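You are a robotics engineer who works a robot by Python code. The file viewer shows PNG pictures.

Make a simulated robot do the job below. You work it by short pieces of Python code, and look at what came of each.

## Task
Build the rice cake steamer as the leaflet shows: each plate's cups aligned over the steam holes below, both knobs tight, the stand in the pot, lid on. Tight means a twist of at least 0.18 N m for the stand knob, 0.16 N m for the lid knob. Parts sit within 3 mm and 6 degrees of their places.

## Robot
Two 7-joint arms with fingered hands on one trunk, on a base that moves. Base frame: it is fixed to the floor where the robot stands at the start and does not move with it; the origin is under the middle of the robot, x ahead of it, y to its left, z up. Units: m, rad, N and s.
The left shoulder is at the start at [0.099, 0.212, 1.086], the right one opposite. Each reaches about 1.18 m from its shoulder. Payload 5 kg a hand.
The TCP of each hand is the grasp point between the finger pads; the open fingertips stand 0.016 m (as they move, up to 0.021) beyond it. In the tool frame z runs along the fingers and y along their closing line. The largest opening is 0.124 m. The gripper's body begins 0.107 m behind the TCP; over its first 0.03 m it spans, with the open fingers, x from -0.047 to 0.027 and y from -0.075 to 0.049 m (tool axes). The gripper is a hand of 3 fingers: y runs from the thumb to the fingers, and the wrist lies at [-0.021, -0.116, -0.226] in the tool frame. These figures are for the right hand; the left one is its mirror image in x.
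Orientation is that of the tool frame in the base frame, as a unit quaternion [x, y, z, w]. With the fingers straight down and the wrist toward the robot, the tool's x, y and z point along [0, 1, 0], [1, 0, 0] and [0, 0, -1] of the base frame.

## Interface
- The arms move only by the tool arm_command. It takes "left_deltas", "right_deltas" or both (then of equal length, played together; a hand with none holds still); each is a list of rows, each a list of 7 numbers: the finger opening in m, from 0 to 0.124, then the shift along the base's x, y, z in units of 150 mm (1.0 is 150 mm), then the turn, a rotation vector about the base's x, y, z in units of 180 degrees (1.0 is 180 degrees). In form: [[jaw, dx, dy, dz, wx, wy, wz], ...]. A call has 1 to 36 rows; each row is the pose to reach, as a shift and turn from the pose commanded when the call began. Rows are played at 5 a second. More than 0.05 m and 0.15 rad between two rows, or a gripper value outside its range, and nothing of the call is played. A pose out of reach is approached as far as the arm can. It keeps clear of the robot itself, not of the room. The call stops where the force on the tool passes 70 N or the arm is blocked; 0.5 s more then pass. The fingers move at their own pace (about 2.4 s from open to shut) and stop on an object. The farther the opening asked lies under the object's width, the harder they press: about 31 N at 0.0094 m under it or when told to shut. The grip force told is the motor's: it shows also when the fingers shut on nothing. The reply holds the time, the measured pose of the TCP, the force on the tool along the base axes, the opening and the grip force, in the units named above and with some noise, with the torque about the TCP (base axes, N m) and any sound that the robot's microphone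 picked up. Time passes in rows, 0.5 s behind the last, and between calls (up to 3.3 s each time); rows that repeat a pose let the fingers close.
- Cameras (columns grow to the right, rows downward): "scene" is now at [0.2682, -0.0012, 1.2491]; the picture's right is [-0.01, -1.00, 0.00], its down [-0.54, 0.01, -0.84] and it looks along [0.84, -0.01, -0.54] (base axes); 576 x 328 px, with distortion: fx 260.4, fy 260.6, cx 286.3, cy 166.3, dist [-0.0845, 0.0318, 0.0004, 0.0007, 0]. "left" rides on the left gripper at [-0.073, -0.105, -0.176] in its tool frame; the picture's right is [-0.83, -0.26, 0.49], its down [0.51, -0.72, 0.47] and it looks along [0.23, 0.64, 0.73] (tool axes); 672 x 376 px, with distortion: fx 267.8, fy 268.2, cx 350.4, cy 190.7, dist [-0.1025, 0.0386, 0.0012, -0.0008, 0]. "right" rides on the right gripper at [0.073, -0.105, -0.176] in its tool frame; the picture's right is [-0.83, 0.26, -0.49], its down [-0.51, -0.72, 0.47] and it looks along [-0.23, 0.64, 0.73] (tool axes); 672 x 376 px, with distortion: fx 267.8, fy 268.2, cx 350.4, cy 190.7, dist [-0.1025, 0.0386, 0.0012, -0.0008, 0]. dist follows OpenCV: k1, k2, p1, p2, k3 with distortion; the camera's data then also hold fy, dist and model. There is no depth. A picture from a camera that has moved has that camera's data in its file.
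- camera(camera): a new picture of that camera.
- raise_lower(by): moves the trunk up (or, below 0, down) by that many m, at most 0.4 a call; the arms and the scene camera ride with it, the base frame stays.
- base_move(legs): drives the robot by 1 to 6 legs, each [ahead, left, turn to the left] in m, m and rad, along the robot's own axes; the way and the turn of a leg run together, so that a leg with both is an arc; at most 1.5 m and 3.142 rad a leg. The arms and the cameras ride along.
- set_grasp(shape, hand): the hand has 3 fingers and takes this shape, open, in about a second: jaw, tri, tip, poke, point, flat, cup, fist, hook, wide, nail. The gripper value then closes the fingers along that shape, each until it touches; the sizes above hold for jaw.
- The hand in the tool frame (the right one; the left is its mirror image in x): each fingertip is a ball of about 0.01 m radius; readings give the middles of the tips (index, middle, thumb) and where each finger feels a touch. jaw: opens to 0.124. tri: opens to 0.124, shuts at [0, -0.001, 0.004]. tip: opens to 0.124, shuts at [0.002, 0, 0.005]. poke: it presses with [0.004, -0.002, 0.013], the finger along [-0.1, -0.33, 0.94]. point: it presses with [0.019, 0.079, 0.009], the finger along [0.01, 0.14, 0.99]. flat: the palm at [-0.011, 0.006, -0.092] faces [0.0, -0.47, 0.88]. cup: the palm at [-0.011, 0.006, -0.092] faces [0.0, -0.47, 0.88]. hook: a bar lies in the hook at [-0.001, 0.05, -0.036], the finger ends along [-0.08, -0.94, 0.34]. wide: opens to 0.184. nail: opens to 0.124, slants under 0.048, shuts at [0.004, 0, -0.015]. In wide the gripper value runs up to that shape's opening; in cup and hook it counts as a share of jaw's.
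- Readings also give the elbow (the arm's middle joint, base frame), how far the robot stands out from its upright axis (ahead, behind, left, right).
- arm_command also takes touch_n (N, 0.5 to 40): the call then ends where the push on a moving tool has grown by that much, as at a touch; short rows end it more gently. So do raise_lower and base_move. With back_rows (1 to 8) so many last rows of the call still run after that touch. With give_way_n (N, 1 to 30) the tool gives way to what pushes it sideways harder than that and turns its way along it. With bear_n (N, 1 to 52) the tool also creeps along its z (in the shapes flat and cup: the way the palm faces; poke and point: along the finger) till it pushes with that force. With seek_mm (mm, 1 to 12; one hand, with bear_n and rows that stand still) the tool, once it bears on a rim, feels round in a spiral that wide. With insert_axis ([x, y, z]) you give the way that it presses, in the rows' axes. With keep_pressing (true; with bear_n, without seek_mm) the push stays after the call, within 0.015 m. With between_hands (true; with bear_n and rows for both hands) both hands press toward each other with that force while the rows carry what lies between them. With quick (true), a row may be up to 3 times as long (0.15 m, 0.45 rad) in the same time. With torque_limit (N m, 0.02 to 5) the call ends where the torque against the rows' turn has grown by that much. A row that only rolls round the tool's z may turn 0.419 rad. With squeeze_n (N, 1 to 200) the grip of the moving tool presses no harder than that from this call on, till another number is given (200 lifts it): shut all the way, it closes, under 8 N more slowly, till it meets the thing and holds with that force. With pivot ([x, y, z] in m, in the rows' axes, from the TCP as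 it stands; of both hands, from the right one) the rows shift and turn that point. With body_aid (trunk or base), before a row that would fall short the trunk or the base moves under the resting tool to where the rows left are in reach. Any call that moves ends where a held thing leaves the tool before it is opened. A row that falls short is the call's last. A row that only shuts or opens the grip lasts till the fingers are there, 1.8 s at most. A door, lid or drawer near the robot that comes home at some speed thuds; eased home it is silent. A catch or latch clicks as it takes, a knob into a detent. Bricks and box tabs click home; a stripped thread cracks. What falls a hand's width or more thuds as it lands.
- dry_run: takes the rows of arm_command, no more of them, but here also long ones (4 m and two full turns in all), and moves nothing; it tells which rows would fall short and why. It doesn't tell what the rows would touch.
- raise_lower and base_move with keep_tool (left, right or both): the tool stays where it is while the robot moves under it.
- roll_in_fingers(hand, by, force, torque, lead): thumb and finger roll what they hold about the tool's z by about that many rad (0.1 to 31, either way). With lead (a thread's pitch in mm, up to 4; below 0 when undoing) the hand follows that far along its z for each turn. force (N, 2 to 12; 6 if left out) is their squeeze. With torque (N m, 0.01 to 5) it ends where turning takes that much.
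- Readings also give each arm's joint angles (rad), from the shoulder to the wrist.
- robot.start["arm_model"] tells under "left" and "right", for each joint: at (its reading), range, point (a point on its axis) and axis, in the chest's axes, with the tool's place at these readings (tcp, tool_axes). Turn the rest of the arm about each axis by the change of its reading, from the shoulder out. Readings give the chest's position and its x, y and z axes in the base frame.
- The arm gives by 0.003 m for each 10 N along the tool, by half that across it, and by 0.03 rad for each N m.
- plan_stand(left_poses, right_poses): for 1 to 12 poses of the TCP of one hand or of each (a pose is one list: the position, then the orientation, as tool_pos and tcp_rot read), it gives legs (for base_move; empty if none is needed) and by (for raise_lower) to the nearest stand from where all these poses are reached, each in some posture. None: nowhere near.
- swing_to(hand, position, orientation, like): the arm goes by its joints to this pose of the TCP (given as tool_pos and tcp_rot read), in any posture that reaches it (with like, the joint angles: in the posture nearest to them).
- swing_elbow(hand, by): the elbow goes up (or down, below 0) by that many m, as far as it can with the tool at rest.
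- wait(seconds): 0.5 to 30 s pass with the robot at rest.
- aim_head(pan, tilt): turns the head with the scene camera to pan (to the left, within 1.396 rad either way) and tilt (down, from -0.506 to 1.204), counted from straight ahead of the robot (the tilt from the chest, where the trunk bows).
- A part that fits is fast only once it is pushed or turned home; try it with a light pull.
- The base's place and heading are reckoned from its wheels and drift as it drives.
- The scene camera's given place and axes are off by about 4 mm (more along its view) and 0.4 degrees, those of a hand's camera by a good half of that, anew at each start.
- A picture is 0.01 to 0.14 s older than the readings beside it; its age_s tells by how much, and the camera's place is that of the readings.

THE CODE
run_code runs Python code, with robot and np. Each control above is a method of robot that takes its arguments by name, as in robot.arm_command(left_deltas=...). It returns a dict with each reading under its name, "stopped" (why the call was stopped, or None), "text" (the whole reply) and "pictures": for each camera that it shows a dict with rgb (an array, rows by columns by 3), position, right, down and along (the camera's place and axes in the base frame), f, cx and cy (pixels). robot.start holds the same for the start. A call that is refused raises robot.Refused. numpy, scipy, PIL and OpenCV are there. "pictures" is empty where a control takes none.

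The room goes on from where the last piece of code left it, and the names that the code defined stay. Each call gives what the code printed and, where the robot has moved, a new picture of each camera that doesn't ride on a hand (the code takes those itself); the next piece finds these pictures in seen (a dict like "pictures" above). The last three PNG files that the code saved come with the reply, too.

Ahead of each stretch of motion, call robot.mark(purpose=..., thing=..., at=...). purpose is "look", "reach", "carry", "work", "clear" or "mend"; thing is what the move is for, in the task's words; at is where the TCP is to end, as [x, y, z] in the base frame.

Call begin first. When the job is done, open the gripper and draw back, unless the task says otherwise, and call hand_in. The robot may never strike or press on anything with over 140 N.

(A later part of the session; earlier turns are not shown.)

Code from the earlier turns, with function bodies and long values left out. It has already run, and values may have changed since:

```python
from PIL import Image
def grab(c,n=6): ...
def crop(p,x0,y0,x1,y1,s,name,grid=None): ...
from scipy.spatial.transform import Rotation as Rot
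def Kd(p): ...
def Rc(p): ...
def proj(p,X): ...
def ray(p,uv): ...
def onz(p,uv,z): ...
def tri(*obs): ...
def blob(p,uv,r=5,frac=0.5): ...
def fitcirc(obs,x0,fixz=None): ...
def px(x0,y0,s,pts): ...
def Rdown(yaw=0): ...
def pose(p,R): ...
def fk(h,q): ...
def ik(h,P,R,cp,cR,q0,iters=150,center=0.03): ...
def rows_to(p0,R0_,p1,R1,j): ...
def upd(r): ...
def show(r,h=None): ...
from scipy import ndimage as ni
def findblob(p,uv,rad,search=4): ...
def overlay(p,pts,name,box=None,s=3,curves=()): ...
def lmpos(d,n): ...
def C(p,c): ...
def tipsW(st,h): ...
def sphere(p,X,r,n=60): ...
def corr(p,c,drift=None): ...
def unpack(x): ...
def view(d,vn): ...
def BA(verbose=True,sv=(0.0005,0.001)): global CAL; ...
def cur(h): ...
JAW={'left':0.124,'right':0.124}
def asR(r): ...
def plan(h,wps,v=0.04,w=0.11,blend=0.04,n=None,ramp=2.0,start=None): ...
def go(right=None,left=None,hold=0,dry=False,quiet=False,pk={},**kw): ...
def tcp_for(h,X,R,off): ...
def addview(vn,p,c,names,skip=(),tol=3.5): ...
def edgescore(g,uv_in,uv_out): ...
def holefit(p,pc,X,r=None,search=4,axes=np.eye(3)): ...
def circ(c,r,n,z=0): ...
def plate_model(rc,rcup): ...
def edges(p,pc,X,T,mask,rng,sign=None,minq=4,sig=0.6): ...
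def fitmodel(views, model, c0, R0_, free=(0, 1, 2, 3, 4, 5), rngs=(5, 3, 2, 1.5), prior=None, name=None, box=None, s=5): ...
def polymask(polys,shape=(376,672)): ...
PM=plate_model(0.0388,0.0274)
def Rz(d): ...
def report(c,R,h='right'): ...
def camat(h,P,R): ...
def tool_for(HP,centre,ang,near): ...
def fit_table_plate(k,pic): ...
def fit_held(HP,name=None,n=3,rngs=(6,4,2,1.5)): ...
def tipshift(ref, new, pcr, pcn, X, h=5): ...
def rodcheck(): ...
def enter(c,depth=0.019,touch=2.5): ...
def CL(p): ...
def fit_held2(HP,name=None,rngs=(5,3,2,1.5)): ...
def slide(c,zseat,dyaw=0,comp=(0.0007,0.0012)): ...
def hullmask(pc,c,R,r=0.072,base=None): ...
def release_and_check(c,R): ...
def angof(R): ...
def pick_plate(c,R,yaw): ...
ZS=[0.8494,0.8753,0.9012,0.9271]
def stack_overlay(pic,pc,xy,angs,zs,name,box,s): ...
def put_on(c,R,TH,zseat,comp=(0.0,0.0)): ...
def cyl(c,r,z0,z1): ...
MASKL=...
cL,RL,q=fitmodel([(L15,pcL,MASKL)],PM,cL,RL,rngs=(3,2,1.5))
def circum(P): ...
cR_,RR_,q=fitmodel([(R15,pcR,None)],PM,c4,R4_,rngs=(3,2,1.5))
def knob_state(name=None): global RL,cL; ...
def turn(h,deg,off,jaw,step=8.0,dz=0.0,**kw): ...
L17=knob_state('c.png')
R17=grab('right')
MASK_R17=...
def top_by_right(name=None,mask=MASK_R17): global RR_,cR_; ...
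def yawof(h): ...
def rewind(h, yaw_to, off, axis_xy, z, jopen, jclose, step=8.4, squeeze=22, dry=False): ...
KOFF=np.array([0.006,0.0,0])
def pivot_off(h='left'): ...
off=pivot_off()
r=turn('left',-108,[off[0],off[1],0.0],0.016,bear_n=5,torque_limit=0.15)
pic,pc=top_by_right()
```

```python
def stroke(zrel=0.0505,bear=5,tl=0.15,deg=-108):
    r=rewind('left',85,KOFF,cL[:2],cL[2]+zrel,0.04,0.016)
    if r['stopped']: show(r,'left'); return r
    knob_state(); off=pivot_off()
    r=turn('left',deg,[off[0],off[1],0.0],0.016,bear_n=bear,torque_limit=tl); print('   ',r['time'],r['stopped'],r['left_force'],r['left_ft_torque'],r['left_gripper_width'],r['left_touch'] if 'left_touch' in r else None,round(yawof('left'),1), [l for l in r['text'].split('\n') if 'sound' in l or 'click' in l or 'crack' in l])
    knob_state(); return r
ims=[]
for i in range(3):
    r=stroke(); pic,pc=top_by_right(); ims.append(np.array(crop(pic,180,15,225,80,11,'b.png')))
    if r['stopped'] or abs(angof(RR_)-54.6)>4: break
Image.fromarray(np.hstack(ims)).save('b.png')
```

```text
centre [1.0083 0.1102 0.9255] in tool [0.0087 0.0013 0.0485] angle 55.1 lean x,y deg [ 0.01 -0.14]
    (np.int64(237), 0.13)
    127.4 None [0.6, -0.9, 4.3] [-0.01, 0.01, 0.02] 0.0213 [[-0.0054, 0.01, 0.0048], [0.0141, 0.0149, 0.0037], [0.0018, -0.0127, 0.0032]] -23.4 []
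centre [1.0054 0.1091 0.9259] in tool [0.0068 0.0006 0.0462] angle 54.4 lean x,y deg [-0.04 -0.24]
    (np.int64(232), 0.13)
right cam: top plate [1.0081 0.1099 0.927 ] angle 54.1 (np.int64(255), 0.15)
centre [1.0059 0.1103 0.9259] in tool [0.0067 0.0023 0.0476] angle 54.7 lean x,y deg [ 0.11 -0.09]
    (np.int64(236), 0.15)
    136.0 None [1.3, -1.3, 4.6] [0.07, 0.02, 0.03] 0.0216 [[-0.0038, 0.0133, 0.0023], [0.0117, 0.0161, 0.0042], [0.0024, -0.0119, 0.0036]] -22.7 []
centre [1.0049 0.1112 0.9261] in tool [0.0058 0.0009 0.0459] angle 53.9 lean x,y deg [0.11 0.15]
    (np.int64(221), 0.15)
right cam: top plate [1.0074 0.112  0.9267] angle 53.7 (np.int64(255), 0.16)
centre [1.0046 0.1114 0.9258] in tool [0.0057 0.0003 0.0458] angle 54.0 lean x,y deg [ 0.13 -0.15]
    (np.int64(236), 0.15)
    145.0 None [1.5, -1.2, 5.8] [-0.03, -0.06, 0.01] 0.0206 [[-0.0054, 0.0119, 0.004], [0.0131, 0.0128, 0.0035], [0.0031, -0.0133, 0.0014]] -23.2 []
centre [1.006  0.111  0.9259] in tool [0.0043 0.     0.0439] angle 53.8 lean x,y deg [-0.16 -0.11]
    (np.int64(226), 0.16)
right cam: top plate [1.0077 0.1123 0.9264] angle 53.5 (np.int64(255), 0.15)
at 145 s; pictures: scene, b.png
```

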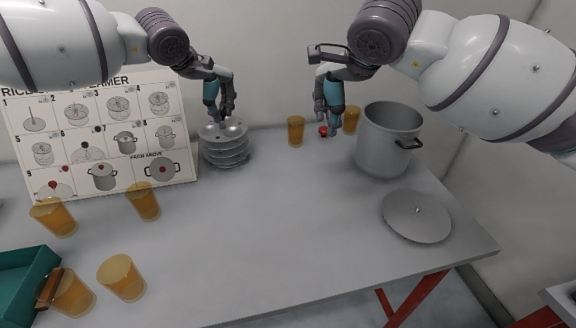

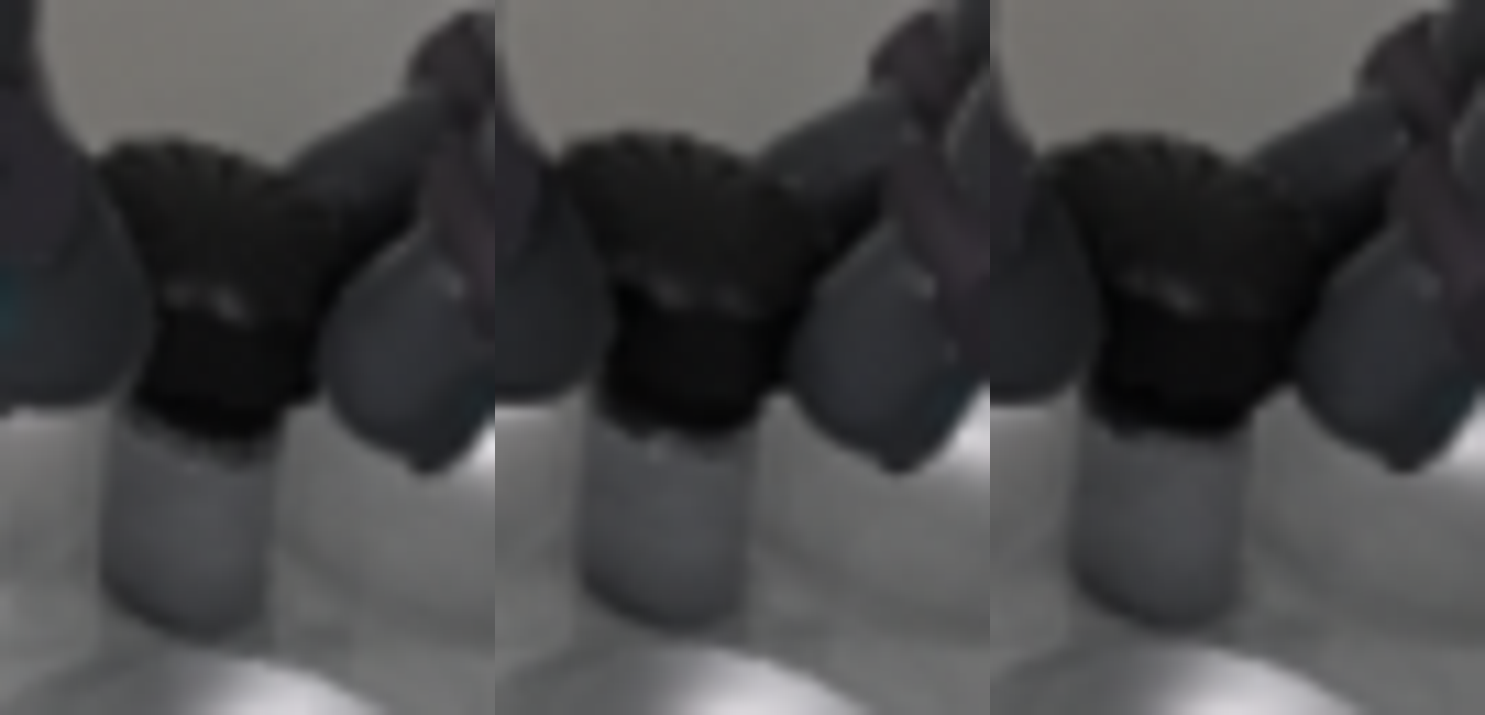

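```python
def sounds(r): return [l for l in r['text'].split('\n') if any(w in l.lower() for w in ('sound','click','crack','thud','heard'))]
def axis_torque(r,h,axis_xy):
    p=np.array(r[h+'_tool_pos']); F=np.array(r[h+'_force']); T=np.array(r[h+'_ft_torque']); d=np.array([p[0]-axis_xy[0],p[1]-axis_xy[1],0]); return T[2]+np.cross(d,F)[2]
r=rewind('left',85,KOFF,cL[:2],cL[2]+0.0495,0.04,0.012,squeeze=31); show(r,'left')
knob_state(); off=pivot_off()
r=turn('left',-108,[off[0],off[1],0.0],0.012,step=4.5,bear_n=10,torque_limit=0.22); show(r,'left'); print(sounds(r),'axis torque',axis_torque(r,'left',cL))
knob_state(); pic,pc=top_by_right()
stack_overlay(pic,pc,cR_[:2],np.array([115.2,55.7,115.4,57.2])+angof(RR_)-57.2,np.array(ZS)+cR_[2]-ZS[3],'a.png',(120,15,265,160),7)
```

```text
t 151.8 stopped None
left [1.0111, 0.11, 0.9728] rpy [-0.2  0.3 84.8] F [0.4, 0.5, -1.2] T [0.01, 0.01, 0.01] w 0.0186 g 23.0 
   q [2.368, 0.403, -1.943, 1.325, -1.738, 1.817, -0.812] el [0.6654, 0.3045, 1.2747] tips [[-0.0093, 0.0172, 0.0043], [0.0158, 0.0194, 0.0052], [-0.0012, -0.0204, 0.002]]
  >> left_touch: [[-0.006, 0.012, 0.0023], [0.0122, 0.0146, 0.004], [0.0014, -0.0123, 0.0027]]
  >> left joints allow a turn about the tool's z of: [2.094, -4.014]
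centre [1.0047 0.1126 0.9264] in tool [0.0068 0.0023 0.0463] angle 54.2 lean x,y deg [ 0.06 -0.12]
    (np.int64(235), 0.12)
t 157.0 stopped None
left [1.0002, 0.1081, 0.969] rpy [  0.   -0.4 -22.8] F [1.9, 2.3, 9.5] T [0.03, -0.11, 0.01] w 0.0207 g 27.6 
   q [2.356, 0.801, -1.874, 1.648, -1.752, 0.848, -2.573] el [0.5749, 0.4715, 1.2527] tips [[-0.0089, 0.0157, 0.0038], [0.0155, 0.0195, 0.0043], [0.0008, -0.0194, 0.0031]]
  >> left_touch: [[-0.0041, 0.0124, 0.0033], [0.0115, 0.015, 0.0035], [0.0007, -0.0115, 0.0023]]
  >> left joints allow a turn about the tool's z of: [0.175, -5.934]
[] axis torque 0.008046771258333184
centre [1.0031 0.1123 0.9247] in tool [0.005  0.0007 0.0443] angle 53.1 lean x,y deg [-0.19  0.11]
    (np.int64(228), 0.14)
right cam: top plate [1.0056 0.1133 0.9268] angle 53.0 (np.int64(257), 0.15)
at 157 s; pictures: scene, a.png
```

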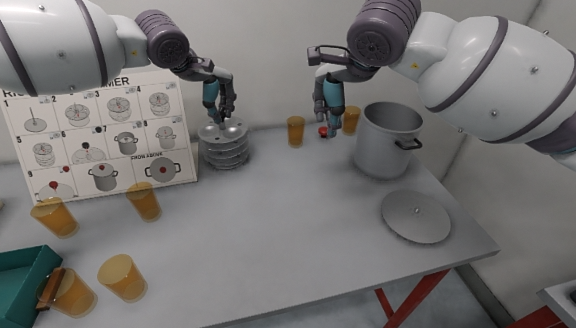

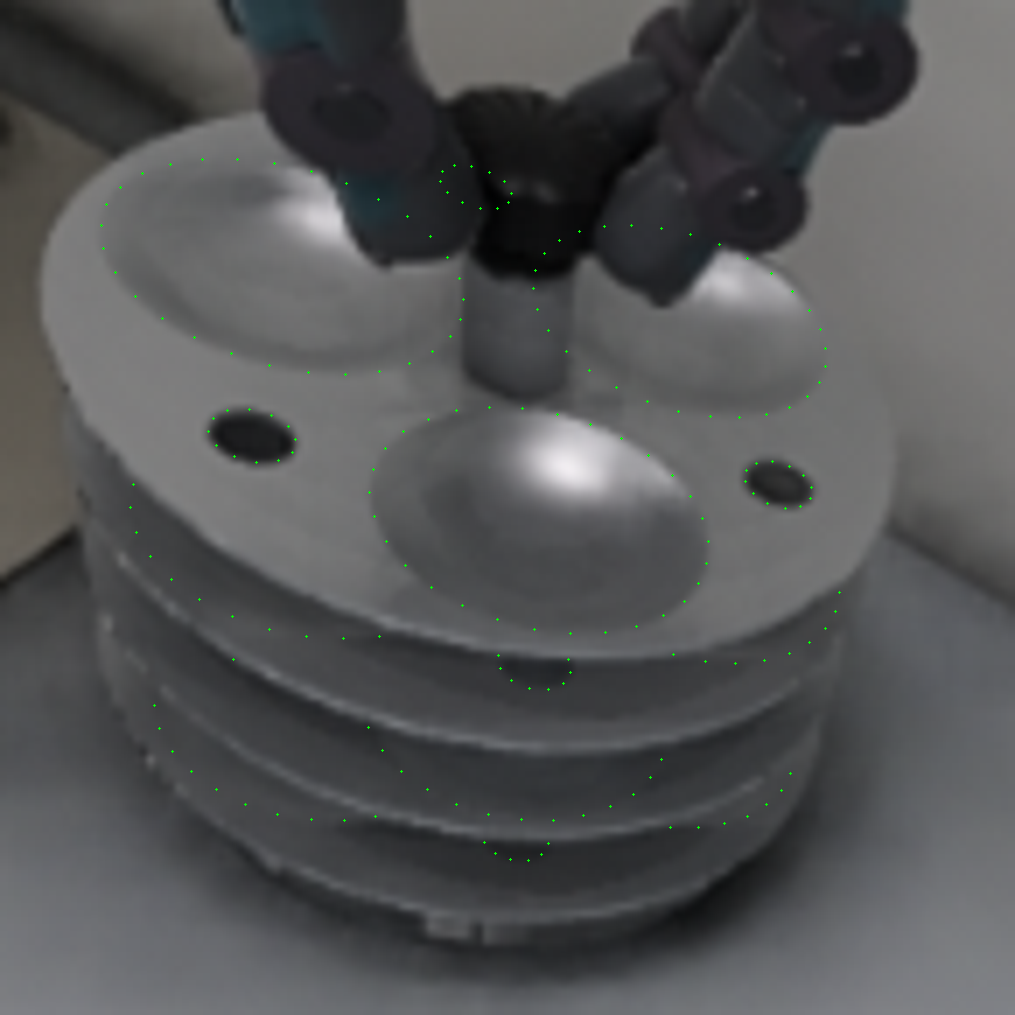

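```python
for i in range(2):
    r=rewind('left',85,KOFF,cL[:2]+[0.0012,0],0.9255+0.050,0.04,0.012,squeeze=31)
    knob_state(); off=pivot_off()
    r=turn('left',-108,[off[0],off[1],0.0],0.012,step=4.5,bear_n=10,torque_limit=0.22); show(r,'left'); print(sounds(r),'axis torque',axis_torque(r,'left',cL))
    knob_state(); pic,pc=top_by_right()
    if r['stopped'] or abs(angof(RR_)-53)>3: break
stack_overlay(pic,pc,cR_[:2],np.array([115.2,55.7,115.4,57.2])+angof(RR_)-57.2,np.array(ZS)+cR_[2]-ZS[3],'a.png',(120,15,265,160),7)
```

```text
centre [1.0046 0.1152 0.9263] in tool [0.0073 0.0017 0.0411] angle 52.9 lean x,y deg [ 0.2  -0.13]
    (np.int64(227), 0.16)
t 168.4 stopped None
left [1.0006, 0.1082, 0.966] rpy [ -0.2   0.1 -23.1] F [-1.0, -2.4, 8.6] T [0.04, -0.08, 0.04] w 0.0184 g 22.2 
   q [2.354, 0.796, -1.885, 1.644, -1.742, 0.843, -2.58] el [0.5772, 0.4657, 1.2511] tips [[-0.0093, 0.0118, 0.0025], [0.0153, 0.0195, 0.0047], [0.0005, -0.0199, 0.0026]]
  >> left_touch: [[-0.0025, 0.0092, 0.0033], [0.0129, 0.0147, 0.0049], [0.0031, -0.0124, 0.0022]]
  >> left joints allow a turn about the tool's z of: [0.175, -5.934]
[] axis torque 0.04267756899696949
centre [1.0014 0.1141 0.9258] in tool [ 0.0059 -0.0015  0.0402] angle 51.1 lean x,y deg [-0.3  -0.19]
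    (np.int64(222), 0.15)
right cam: top plate [1.0033 0.1135 0.9266] angle 51.0 (np.int64(255), 0.19)
centre [1.0027 0.1148 0.9253] in tool [0.0041 0.0006 0.0425] angle 51.4 lean x,y deg [ 0.01 -0.18]
    (np.int64(234), 0.14)
t 180.0 stopped None
left [0.9991, 0.1106, 0.9658] rpy [  0.3   0.2 -23. ] F [-2.1, 0.8, 9.0] T [0.03, -0.03, 0.03] w 0.0199 g 27.1 
   q [2.37, 0.796, -1.901, 1.639, -1.733, 0.84, -2.587] el [0.5792, 0.4681, 1.2519] tips [[-0.0088, 0.0164, 0.0038], [0.0147, 0.0202, 0.0041], [-0.0003, -0.0193, 0.0029]]
  >> left_touch: [[-0.006, 0.0106, 0.003], [0.0131, 0.0138, 0.0041], [0.0007, -0.0128, 0.0034]]
  >> left joints allow a turn about the tool's z of: [0.175, -5.934]
[] axis torque 0.018334649204544883
centre [1.002  0.1149 0.9255] in tool [0.0049 0.0011 0.0403] angle 51.4 lean x,y deg [-0.26 -0.13]
    (np.int64(231), 0.14)
right cam: top plate [1.0038 0.1141 0.9266] angle 51.2 (np.int64(258), 0.17)
at 180 s; pictures: scene, a.png
```

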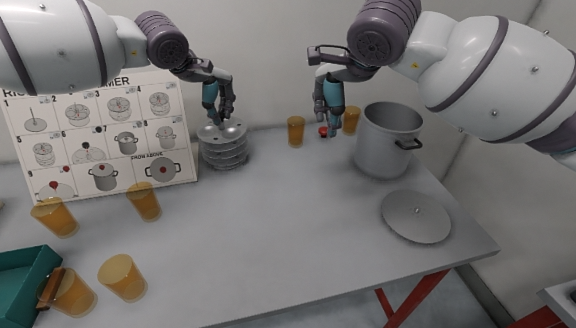

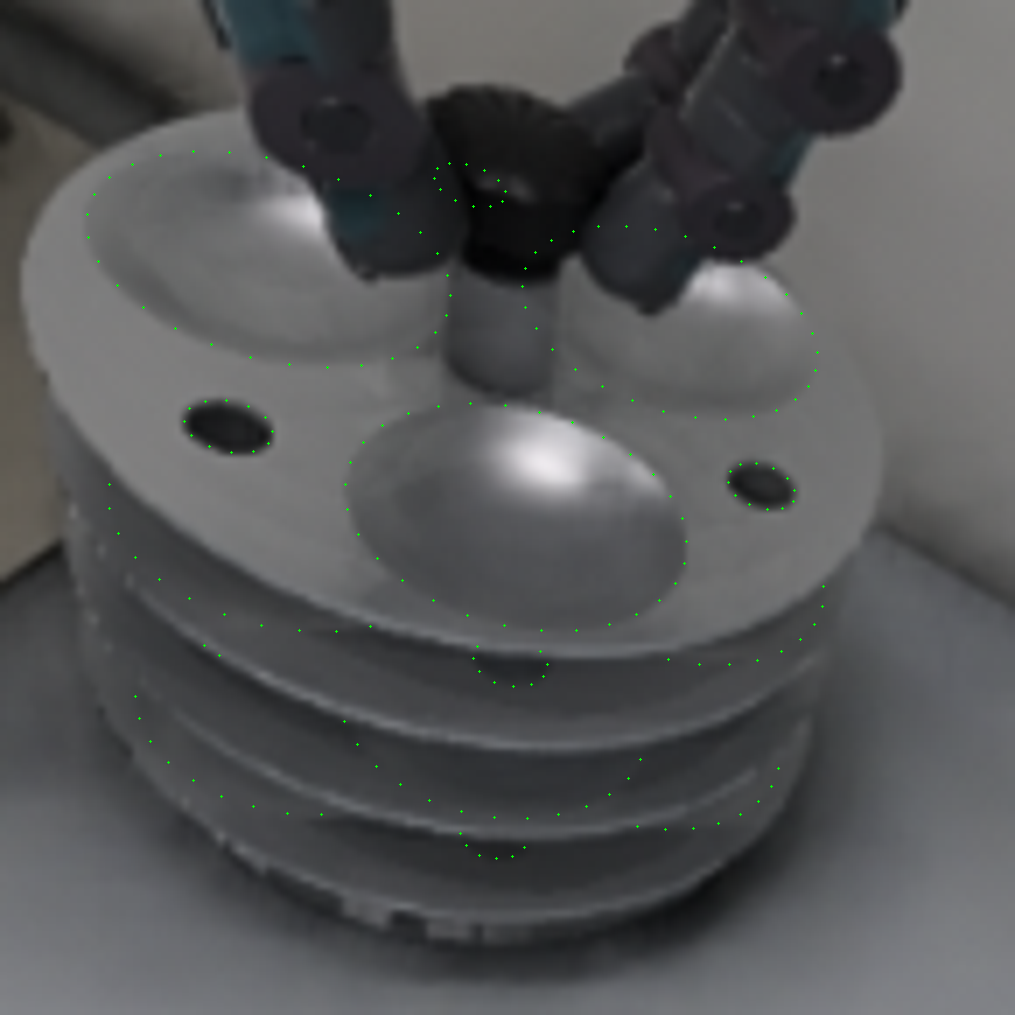

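```python
def knob_height(pic,guess):
    pc=C(pic,'R'); c,R,q=fitmodel([(pic,pc,MASK_R17)],PM,guess[0],guess[1],rngs=(5,3,2,1.5))
    d=pc['position']-c; d[2]=0; d/=np.linalg.norm(d); g=pic['rgb'].astype(float).mean(2); out=[]
    for rad,zs,sg in ((0.0085,np.arange(0.018,0.034,0.0001),-1),(-0.0135,np.arange(0.040,0.058,0.0001),1)):
        uv=proj(pc,c+rad*d+np.outer(zs,[0,0,1])); pr=ni.map_coordinates(g,[uv[:,1],uv[:,0]],order=3); mid=(pr[:15].mean()+pr[-15:].mean())/2
        out.append(round(zs[np.argmin(np.abs(pr-mid))]*1000,1))
    return out,round(angof(R),1)
print('after first turn: stem foot, head top (mm over plate)',knob_height(R17,([1.0102,0.1099,0.9252],Rz(55))))
print('now',knob_height(pic,(cR_,RR_)))
Image.fromarray(np.hstack([np.array(crop(R17,180,20,225,80,14,'b.png')),np.array(crop(pic,172,18,217,78,14,'b.png'))])).save('b.png')
```

```text
after first turn: stem foot, head top (mm over plate) ([np.float64(27.0), np.float64(48.9)], np.float64(55.1))
now ([np.float64(24.3), np.float64(47.0)], np.float64(51.2))
at 180 s; pictures: b.png
```

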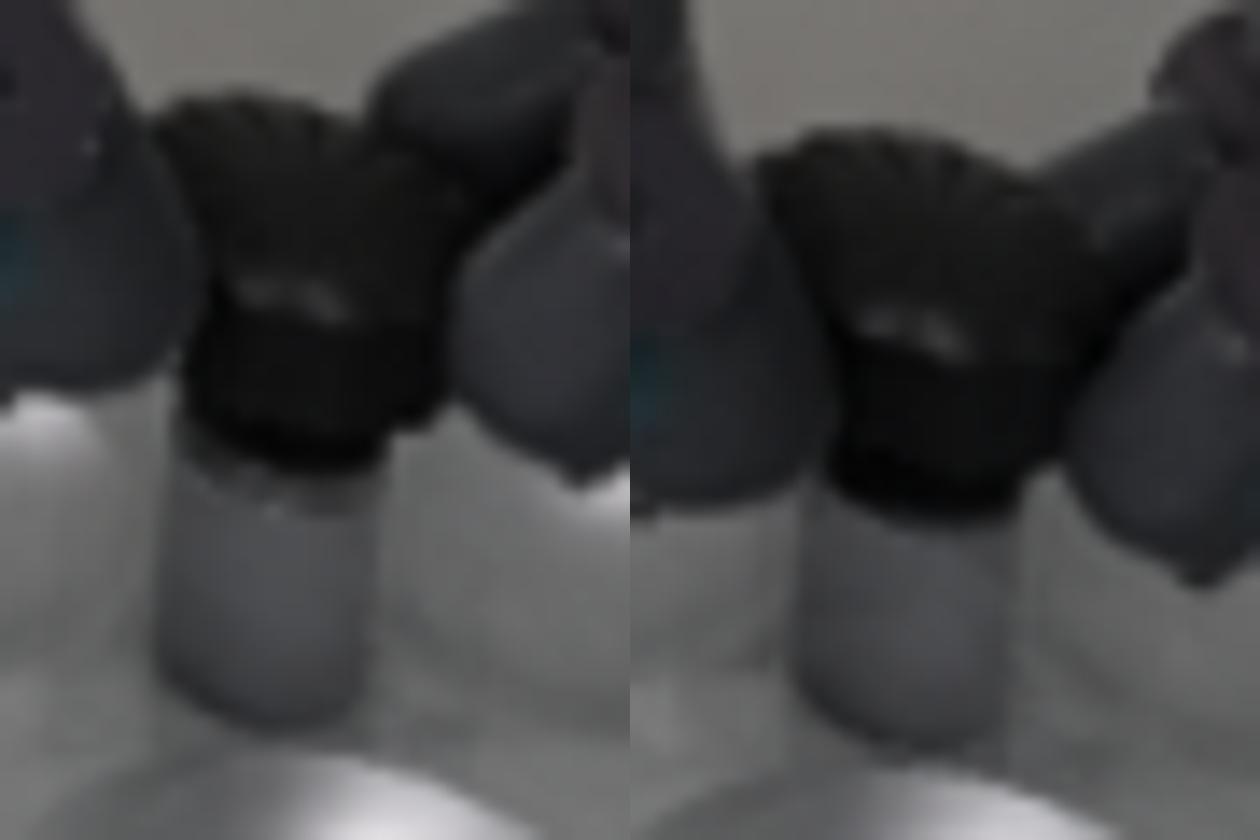

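```python
for i in range(3):
    r=rewind('left',85,KOFF,cL[:2]+[0.0012,0],0.9255+0.0535,0.04,0.012,squeeze=31)
    knob_state(); off=pivot_off()
    r=turn('left',-108,[off[0],off[1],0.0],0.012,step=4.5,bear_n=10,torque_limit=0.22); show(r,'left'); print(sounds(r),'axis torque',axis_torque(r,'left',cL))
    knob_state(); pic,pc=top_by_right(); print(knob_height(pic,(cR_,RR_)))
    if r['stopped'] or abs(angof(RR_)-51)>3 or abs(axis_torque(r,'left',cL))>0.09: break
stack_overlay(pic,pc,cR_[:2],np.array([115.2,55.7,115.4,57.2])+angof(RR_)-57.2,np.array(ZS)+cR_[2]-ZS[3],'a.png',(120,15,265,160),7)
```

```text
centre [1.0017 0.1151 0.926 ] in tool [0.01   0.0003 0.0462] angle 50.4 lean x,y deg [ 0.06 -0.21]
    (np.int64(227), 0.13)
t 191.9 stopped None
left [0.9973, 0.1076, 0.9674] rpy [ -0.1  -0.1 -23.2] F [0.4, 1.6, 10.5] T [0.13, -0.11, 0.06] w 0.0194 g 24.1 
   q [2.365, 0.801, -1.883, 1.655, -1.742, 0.846, -2.578] el [0.5759, 0.4701, 1.2517] tips [[-0.0076, 0.0103, 0.0018], [0.0157, 0.0209, 0.0041], [-0.0005, -0.017, 0.003]]
  >> left_touch: [[-0.0023, 0.0083, 0.0016], [0.0126, 0.0156, 0.004], [0.0036, -0.0104, 0.0008]]
  >> left joints allow a turn about the tool's z of: [0.175, -5.934]
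[] axis torque 0.055902226232611846
centre [1.0017 0.1174 0.9258] in tool [0.0108 0.0001 0.0415] angle 49.5 lean x,y deg [-0.09 -0.14]
    (np.int64(222), 0.14)
right cam: top plate [1.0032 0.1156 0.9265] angle 49.4 (np.int64(256), 0.2)
([np.float64(24.3), np.float64(46.6)], np.float64(49.4))
centre [1.0019 0.1164 0.9252] in tool [0.0077 0.0009 0.0471] angle 50.4 lean x,y deg [ 0.04 -0.07]
    (np.int64(231), 0.14)
t 203.8 stopped None
left [0.9979, 0.1084, 0.9676] rpy [ -0.3  -0.3 -23.3] F [-1.6, -3.3, 10.0] T [0.0, -0.06, 0.03] w 0.0199 g 24.9 
   q [2.374, 0.806, -1.887, 1.653, -1.735, 0.841, -2.581] el [0.5722, 0.4711, 1.2491] tips [[-0.0082, 0.0119, 0.0034], [0.0148, 0.019, 0.0043], [-0.0001, -0.0212, 0.0024]]
  >> left_touch: [[-0.0038, 0.0084, 0.0032], [0.0142, 0.0131, 0.003], [0.0027, -0.0142, 0.0027]]
  >> left joints allow a turn about the tool's z of: [0.175, -5.934]
[] axis torque 0.03029703993072991
centre [0.9996 0.1158 0.9263] in tool [ 0.0077 -0.0016  0.0412] angle 49.2 lean x,y deg [-0.27  0.04]
    (np.int64(227), 0.14)
right cam: top plate [1.0016 0.1161 0.9263] angle 48.8 (np.int64(257), 0.17)
([np.float64(23.7), np.float64(46.2)], np.float64(48.8))
centre [1.     0.122  0.9258] in tool [0.0053 0.0039 0.047 ] angle 50.4 lean x,y deg [ 0.18 -0.18]
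    (np.int64(228), 0.14)
t 215.0 stopped None
left [0.9954, 0.115, 0.9693] rpy [  0.4   0.7 -22.6] F [-2.1, -2.0, 9.5] T [0.06, -0.02, -0.02] w 0.024 g 30.7 
   q [2.391, 0.808, -1.904, 1.655, -1.726, 0.857, -2.581] el [0.5745, 0.4677, 1.2559] tips [[-0.0092, 0.0161, 0.0029], [0.016, 0.0224, 0.0042], [-0.0007, -0.0165, 0.0025]]
  >> left_touch: [[-0.0037, 0.011, 0.0023], [0.0125, 0.0159, 0.0033], [0.0023, -0.0111, 0.0022]]
  >> left joints allow a turn about the tool's z of: [0.175, -5.934]
[] axis torque -0.025657438631376137
centre [0.9992 0.1211 0.9263] in tool [0.0068 0.0016 0.043 ] angle 50.1 lean x,y deg [-0.51  0.07]
    (np.int64(225), 0.14)
right cam: top plate [1.0013 0.1218 0.9266] angle 49.9 (np.int64(253), 0.19)
([np.float64(23.9), np.float64(45.4)], np.float64(49.9))
at 215 s; pictures: scene, a.png
```

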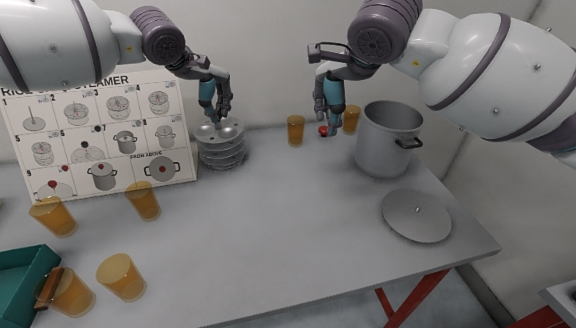

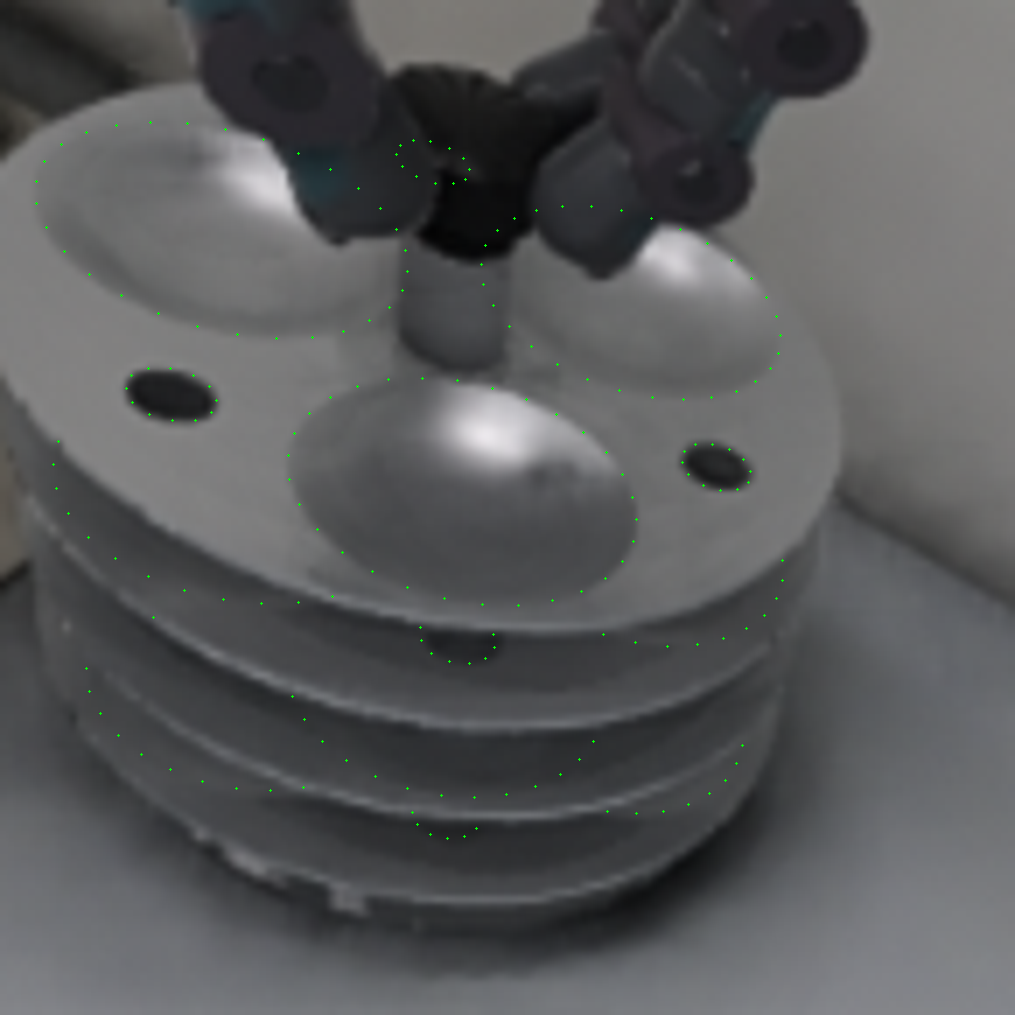

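```python
def wind(h,yaw_to,off,axis_xy,z,jopen,step=8.4):
    p,Rt=cur(h); y0=yawof(h); n=int(np.ceil(abs(yaw_to-y0)/step)); rows=[[jopen,0,0,0,0,0,0]]
    a0=p+Rt.apply([off[0],off[1],0]); tilt0=(Rt*Rdown(y0).inv()).as_rotvec()
    for i in range(1,n+1):
        f=i/n; R=Rot.from_rotvec(tilt0*(1-f))*Rdown(y0+(yaw_to-y0)*f); a=a0+(np.array([*axis_xy,z])-a0)*min(1,2*f); P=a-R.apply([off[0],off[1],0])
        rows.append([jopen,*((P-p)/0.15),*((R*Rt.inv()).as_rotvec()/np.pi)])
    r=upd(robot.arm_command(**{h+'_deltas':[list(map(float,x)) for x in rows]})); JAW[h]=jopen; return r
def close_on(h,axis_xy,z,off,jopen,jclose,squeeze):
    p,Rt=cur(h); d=(np.array([*axis_xy,z])-Rt.apply([off[0],off[1],0])-p); print('   centring mm',np.round(d*1000,1)); d=list(map(float,d/0.15))
    r=upd(robot.arm_command(**{h+'_deltas':[[jopen-0.004,*d,0,0,0],[jclose,*d,0,0,0]]},squeeze_n=squeeze)); JAW[h]=jclose; return r
def turn(h,deg,off,jaw,step=8.0,shift=(0,0,0),hold=0,**kw):
    p,Rt=cur(h); n=int(np.ceil(abs(deg)/step)); pv=Rt.apply(off)
    rows=[[jaw,*(float(s*(i+1)/n/0.15) for s in shift),0,0,deg*(i+1)/n/180] for i in range(n)]; rows+=[rows[-1]]*hold
    r=upd(robot.arm_command(**{h+'_deltas':rows},pivot=list(map(float,pv)),**kw)); JAW[h]=jaw; return r
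KOFF=np.array([0.0055,0.0008,0])
def stroke2(y0=75,deg=-98):
    wind('left',y0,KOFF,cL[:2]+[0.001,-0.001],0.9255+0.052,0.04); knob_state()
    close_on('left',cL[:2],cL[2]+0.0455,KOFF,0.04,0.012,31); knob_state(); off=pivot_off()
    r=turn('left',deg,[off[0],off[1],0.0],0.012,step=4.5,shift=(0.001,-0.002,0),bear_n=10,torque_limit=0.22); show(r,'left'); print(sounds(r),'axis torque',axis_torque(r,'left',cL))
    knob_state(); pic,pc=top_by_right(mask=None); print(knob_height(pic,(cR_,RR_))); return r,pic,pc
MASK_R17=polymask([px(159,-3,11,[(-200,-10),(-200,250),(80,440),(130,560),(290,560),(290,800),(470,800),(480,600),(640,620),(860,500),(1100,-10)])])
r,pic,pc=stroke2()
stack_overlay(pic,pc,cR_[:2],np.array([115.2,55.7,115.4,57.2])+angof(RR_)-57.2,np.array(ZS)+cR_[2]-ZS[3],'a.png',(110,10,265,160),7)
```

```text
centre [0.9994 0.1231 0.9262] in tool [0.0084 0.0009 0.0461] angle 50.4 lean x,y deg [ 0.47 -0.12]
    (np.int64(218), 0.16)
   centring mm [-2.3  0.6 -0.6]
centre [0.999  0.1224 0.9248] in tool [0.0055 0.001  0.0468] angle 50.1 lean x,y deg [ 0.11 -0.1 ]
    (np.int64(227), 0.15)
t 226.3 stopped None
left [0.997, 0.118, 0.9686] rpy [ -0.4  -0.4 -23. ] F [-1.8, 1.1, 9.4] T [0.03, 0.02, 0.03] w 0.0199 g 25.4 
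   q [2.351, 0.822, -1.859, 1.655, -1.744, 0.853, -2.592] el [0.5706, 0.474, 1.2435] tips [[-0.0081, 0.0156, 0.0037], [0.0154, 0.019, 0.0044], [-0.0003, -0.0193, 0.0033]]
  >> left_touch: [[-0.0044, 0.0127, 0.0032], [0.0124, 0.0139, 0.0029], [0.0021, -0.0128, 0.0022]]
  >> left joints allow a turn about the tool's z of: [0.175, -5.934]
[] axis torque 0.019925729377748932
centre [1.0006 0.1222 0.9254] in tool [0.0056 0.0013 0.0431] angle 49.5 lean x,y deg [-0.25 -0.01]
    (np.int64(231), 0.12)
right cam: top plate [1.0017 0.1223 0.9269] angle 49.6 (np.int64(289), 0.16)
([np.float64(23.7), np.float64(45.2)], np.float64(49.6))
at 226 s; pictures: scene, a.png
```

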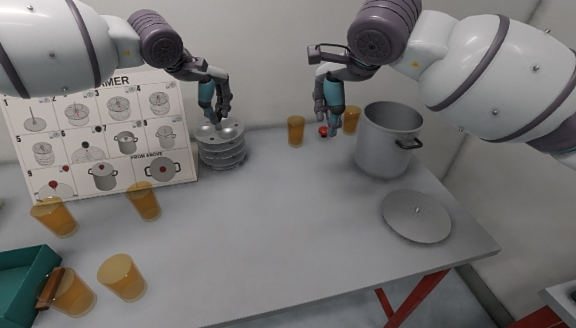

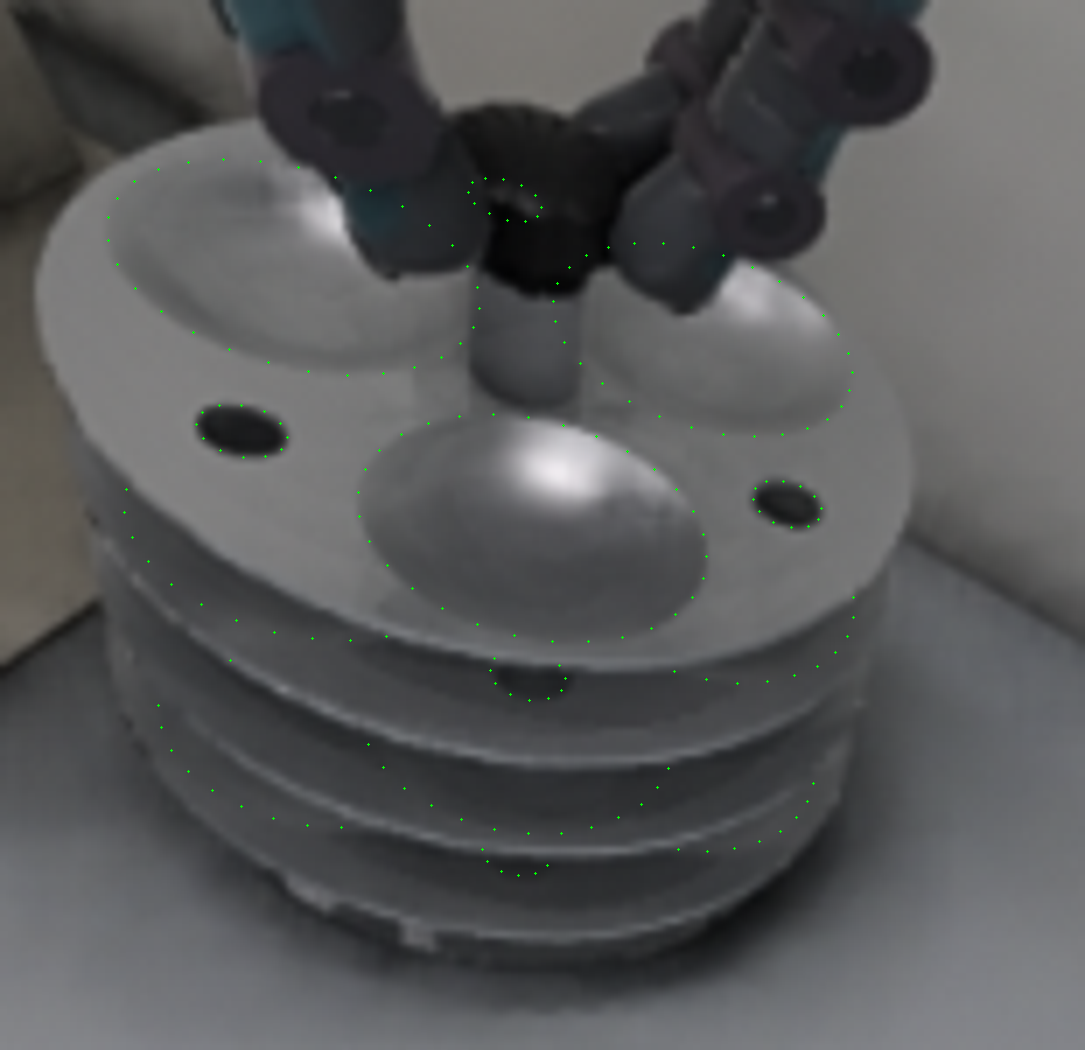

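```python
rows=[[0.012,0,0,z/0.15,0,0,0] for z in (0.003,0.006,0.008,0.008,0.008,0.008)]
r=upd(robot.arm_command(left_deltas=rows)); show(r,'left')
knob_state(); pic,pc=top_by_right(); print(knob_height(pic,(cR_,RR_)))
crop(pic,165,15,215,75,16,'b.png')
```

```text
t 227.8 stopped None
left [0.997, 0.1157, 0.9705] rpy [ -0.6  -0.1 -22.8] F [-0.1, -1.2, -0.1] T [-0.02, 0.06, -0.03] w 0.0193 g 16.3 
   q [2.353, 0.824, -1.855, 1.656, -1.735, 0.86, -2.595] el [0.572, 0.4747, 1.2476] tips [[-0.0089, 0.0167, 0.0051], [0.0154, 0.019, 0.0044], [0.0004, -0.0212, 0.0032]]
  >> left_mean force: [0.44, -0.39, 0.27]
  >> left_touch: [[-0.004, 0.013, 0.0043], [0.0126, 0.0143, 0.0028], [0.0022, -0.0139, 0.003]]
  >> right_mean force: [0.2, -0.12, -0.16]
  >> left joints allow a turn about the tool's z of: [0.175, -5.934]
centre [0.9981 0.1212 0.9262] in tool [ 0.006  -0.0012  0.0442] angle 49.2 lean x,y deg [-0.31 -0.06]
    (np.int64(233), 0.14)
right cam: top plate [0.9989 0.1208 0.9267] angle 48.9 (np.int64(257), 0.15)
([np.float64(23.9), np.float64(45.2)], np.float64(48.9))
at 228 s; pictures: scene, b.png
```

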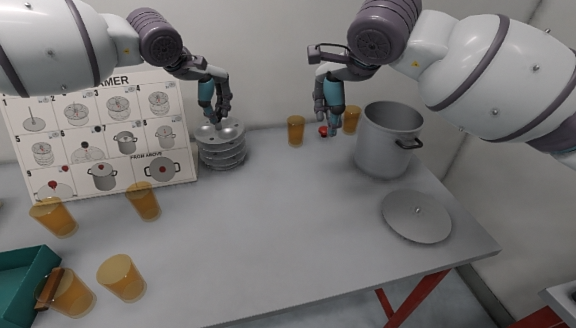

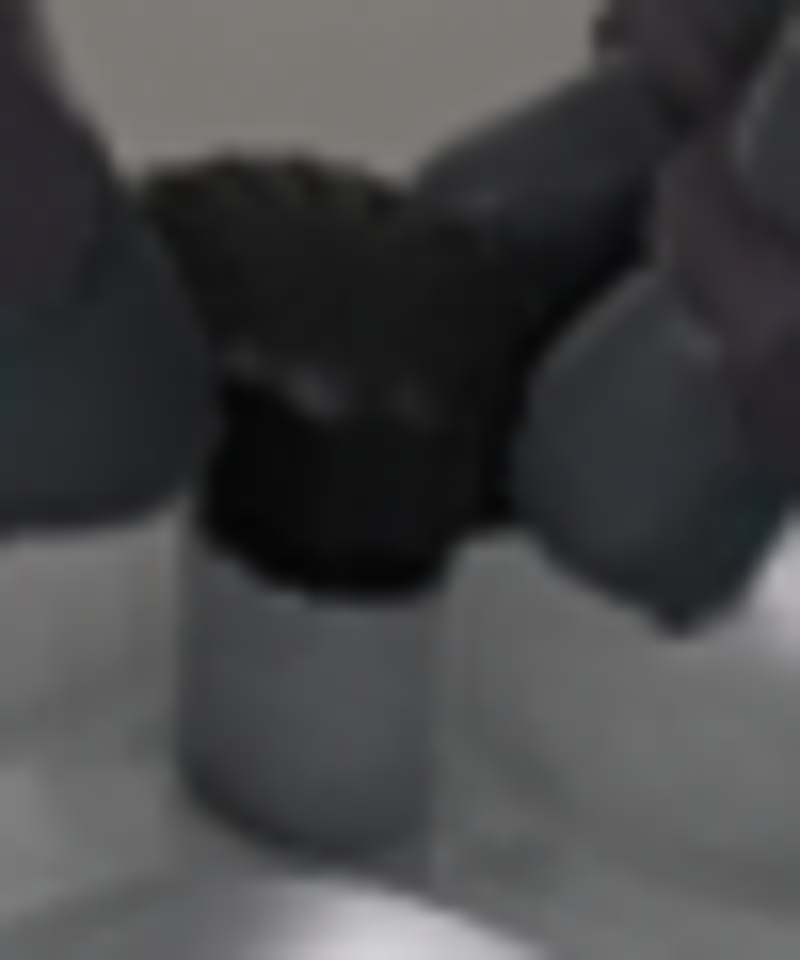

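```python
rows=[[0.012,0,0,z/0.15,0,0,0] for z in (0.003,0.006,0.006,0.006,0.006)]
r=upd(robot.arm_command(left_deltas=rows)); show(r,'left')
knob_state(); pic,pc=top_by_right(); print(knob_height(pic,(cR_,RR_)))
crop(pic,165,15,215,75,16,'b.png')
```

```text
t 228.9 stopped None
left [0.9979, 0.115, 0.9742] rpy [ -0.6  -0.1 -22.8] F [0.5, 0.0, -5.8] T [-0.05, 0.07, -0.02] w 0.0188 g 24.0 
   q [2.356, 0.822, -1.852, 1.655, -1.731, 0.866, -2.597] el [0.5726, 0.4766, 1.2459] tips [[-0.0087, 0.0154, 0.0039], [0.0154, 0.019, 0.0044], [0.0004, -0.0212, 0.0032]]
  >> left_mean force: [0.39, 0.15, -5.02]
  >> left_touch: [[-0.0043, 0.012, 0.0041], [0.0125, 0.014, 0.002], [0.0016, -0.014, 0.0033]]
  >> right_mean force: [0.23, 0.29, -0.08]
  >> left joints allow a turn about the tool's z of: [0.175, -5.934]
centre [1.0011 0.122  0.9299] in tool [0.0082 0.0001 0.0442] angle 49.6 lean x,y deg [-2.13 -0.3 ]
    (np.int64(227), 0.14)
right cam: top plate [1.0008 0.1204 0.9313] angle 49.3 (np.int64(246), 0.18)
([np.float64(23.2), np.float64(44.6)], np.float64(49.3))
at 230 s; pictures: scene, b.png
```

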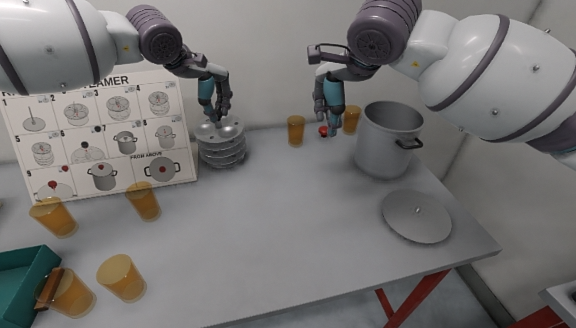

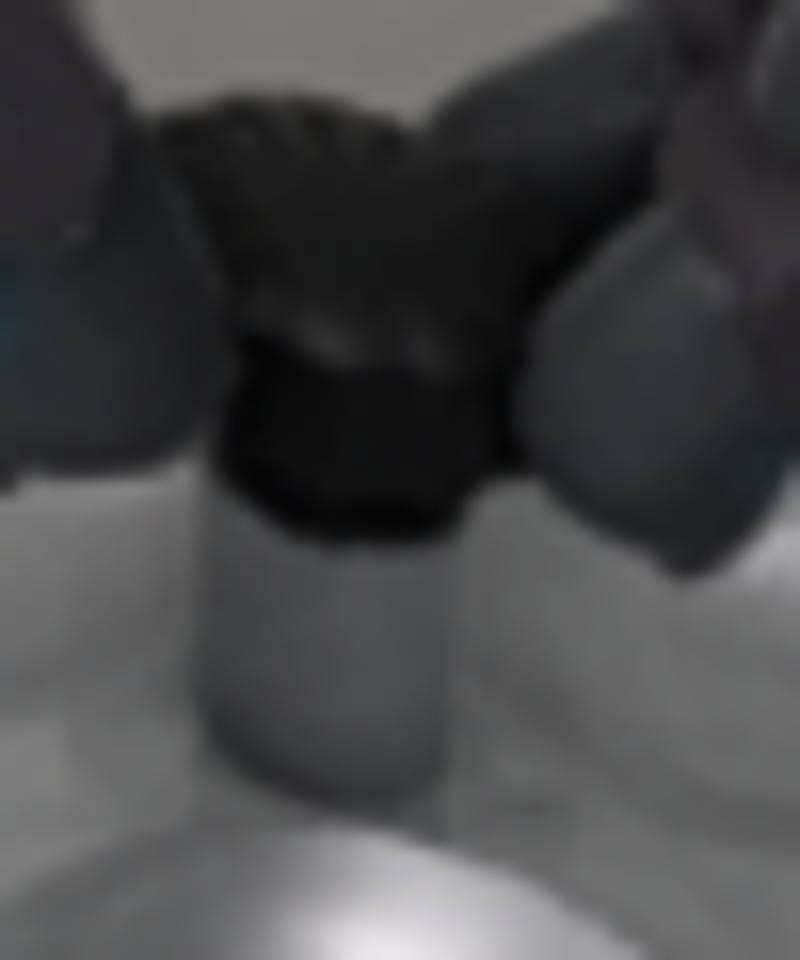

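```python
rows=[[0.012,x/0.15,y/0.15,z/0.15,0,0,0] for x,y,z in ((0,-0.002,0.002),(0,-0.012,0.003),(0,-0.024,0.002),(0,-0.03,-0.001),(0,-0.03,-0.004),(0,-0.03,-0.007))]
r=upd(robot.arm_command(left_deltas=rows)); show(r,'left')
cL=cL+[-0.002,-0.03,-0.004]; cR_=cR_+[-0.002,-0.03,-0.004]
def knob_state(name=None,rngs=(6,4,2,1.5)):
    global cL,RL
    pic=grab('left',4); pc=C(pic,'L'); p,Rt=cur('left')
    cL,RL,q=fitmodel([(pic,pc,MASKL)],PM,cL,RL,rngs=rngs,name=name); report(cL,RL,'left'); return pic
knob_state()
def maskR(c):
    u=proj(C(pic,'R'),c+[0,0,0.024])[0]-proj(C(R17,'R'),np.array([1.0102,0.1099,0.9492]))[0]
    return polymask([px(165+u[0],u[1],11,[(-200,-100),(-200,250),(80,440),(130,560),(290,560),(290,800),(470,800),(480,600),(640,620),(860,500),(1100,-100)])])
def stroke2(y0=85,deg=-108,zc=0.050,bear=10,tl=0.22,step=4.5):
    global MASK_R17,pic
    wind('left',y0,KOFF,cL[:2]+[0.001,-0.001],0.9255+zc,0.04); knob_state()
    close_on('left',cL[:2],cL[2]+0.0445,KOFF,0.04,0.012,31); knob_state(); off=pivot_off()
    r=turn('left',deg,[off[0],off[1],0.0],0.012,step=step,bear_n=bear,torque_limit=tl); show(r,'left'); print(sounds(r),'axis torque',axis_torque(r,'left',cL))
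    knob_state(); MASK_R17=maskR(cR_); pic,pc=top_by_right(mask=MASK_R17); print(knob_height(pic,(cR_,RR_))); return r,pic,pc
r,pic,pc=stroke2(zc=0.046)
if not r['stopped'] and abs(axis_torque(r,'left',cL))<0.09 and abs(angof(RR_)-49)<3: r,pic,pc=stroke2()
stack_overlay(pic,pc,cR_[:2],np.array([115.2,55.7,115.4,57.2])+angof(RR_)-57.2,np.array(ZS)+cR_[2]-ZS[3],'a.png',(125,20,285,180),7)
```

```text
t 231.1 stopped None
left [0.9969, 0.0872, 0.972] rpy [ -0.7  -0.2 -22.8] F [2.6, 0.4, -0.4] T [-0.02, 0.04, 0.04] w 0.0191 g 23.1 
   q [2.344, 0.78, -1.843, 1.656, -1.765, 0.873, -2.541] el [0.5852, 0.4626, 1.2473] tips [[-0.0087, 0.0154, 0.0039], [0.0154, 0.019, 0.0044], [-0.0004, -0.0191, 0.0031]]
  >> left_touch: [[-0.0038, 0.0128, 0.0047], [0.0113, 0.014, 0.0032], [0.0028, -0.0129, 0.0031]]
  >> left joints allow a turn about the tool's z of: [0.175, -5.934]
centre [1.0009 0.092  0.9277] in tool [0.0065 0.0017 0.0442] angle 49.8 lean x,y deg [-1.02 -0.01]
centre [1.0002 0.0924 0.9269] in tool [0.0071 0.0025 0.0411] angle 49.6 lean x,y deg [ 0.36 -0.26]
   centring mm [-1.5  1.9  3.4]
centre [1.0005 0.0931 0.9246] in tool [0.0055 0.0023 0.047 ] angle 49.9 lean x,y deg [ 0.06 -0.02]
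t 243.1 stopped None
left [0.9958, 0.0862, 0.9687] rpy [  0.4  -0.2 -23.2] F [0.2, -2.0, 9.7] T [0.01, -0.03, 0.02] w 0.0221 g 30.2 
   q [2.379, 0.77, -1.897, 1.66, -1.761, 0.85, -2.532] el [0.5821, 0.4566, 1.2538] tips [[-0.0085, 0.0151, 0.0033], [0.0153, 0.0214, 0.0044], [0.0, -0.0191, 0.002]]
  >> left_touch: [[-0.0045, 0.011, 0.0029], [0.0152, 0.0153, 0.003], [0.003, -0.0124, 0.0021]]
  >> left joints allow a turn about the tool's z of: [0.175, -5.934]
[] axis torque 0.030824466808300935
centre [0.9991 0.0933 0.9247] in tool [0.0075 0.0001 0.044 ] angle 50.0 lean x,y deg [ 0.09 -0.03]
right cam: top plate [1.0019 0.0933 0.926 ] angle 49.6 (np.int64(251), 0.17)
([np.float64(24.0), np.float64(45.2)], np.float64(49.6))
centre [0.9996 0.0943 0.9261] in tool [0.0065 0.0009 0.0441] angle 49.8 lean x,y deg [ 0.2  -0.31]
   centring mm [-0.8 -0.3  0.4]
centre [0.9985 0.0948 0.9266] in tool [0.0076 0.0024 0.0415] angle 50.2 lean x,y deg [-0.02 -0.2 ]
t 256.1 stopped None
left [0.9929, 0.0879, 0.9655] rpy [  0.2   0.  -23.1] F [-2.9, -1.6, 8.5] T [0.04, -0.05, 0.05] w 0.0196 g 25.8 
   q [2.386, 0.773, -1.916, 1.67, -1.763, 0.838, -2.519] el [0.5859, 0.458, 1.2595] tips [[-0.0086, 0.0117, 0.0033], [0.0155, 0.0188, 0.0044], [0.0002, -0.0201, 0.0028]]
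  >> left_touch: [[-0.0028, 0.0091, 0.0028], [0.0124, 0.0127, 0.004], [0.0028, -0.0148, 0.0021]]
  >> left joints allow a turn about the tool's z of: [0.175, -5.934]
[] axis torque 0.03886568863842588
centre [0.9945 0.0951 0.9252] in tool [ 0.0071 -0.0013  0.0403] angle 46.0 lean x,y deg [-0.33 -0.17]
right cam: top plate [0.9964 0.0961 0.9257] angle 46.0 (np.int64(222), 0.19)
([np.float64(23.4), np.float64(44.6)], np.float64(46.0))
at 256 s; pictures: scene, a.png
```

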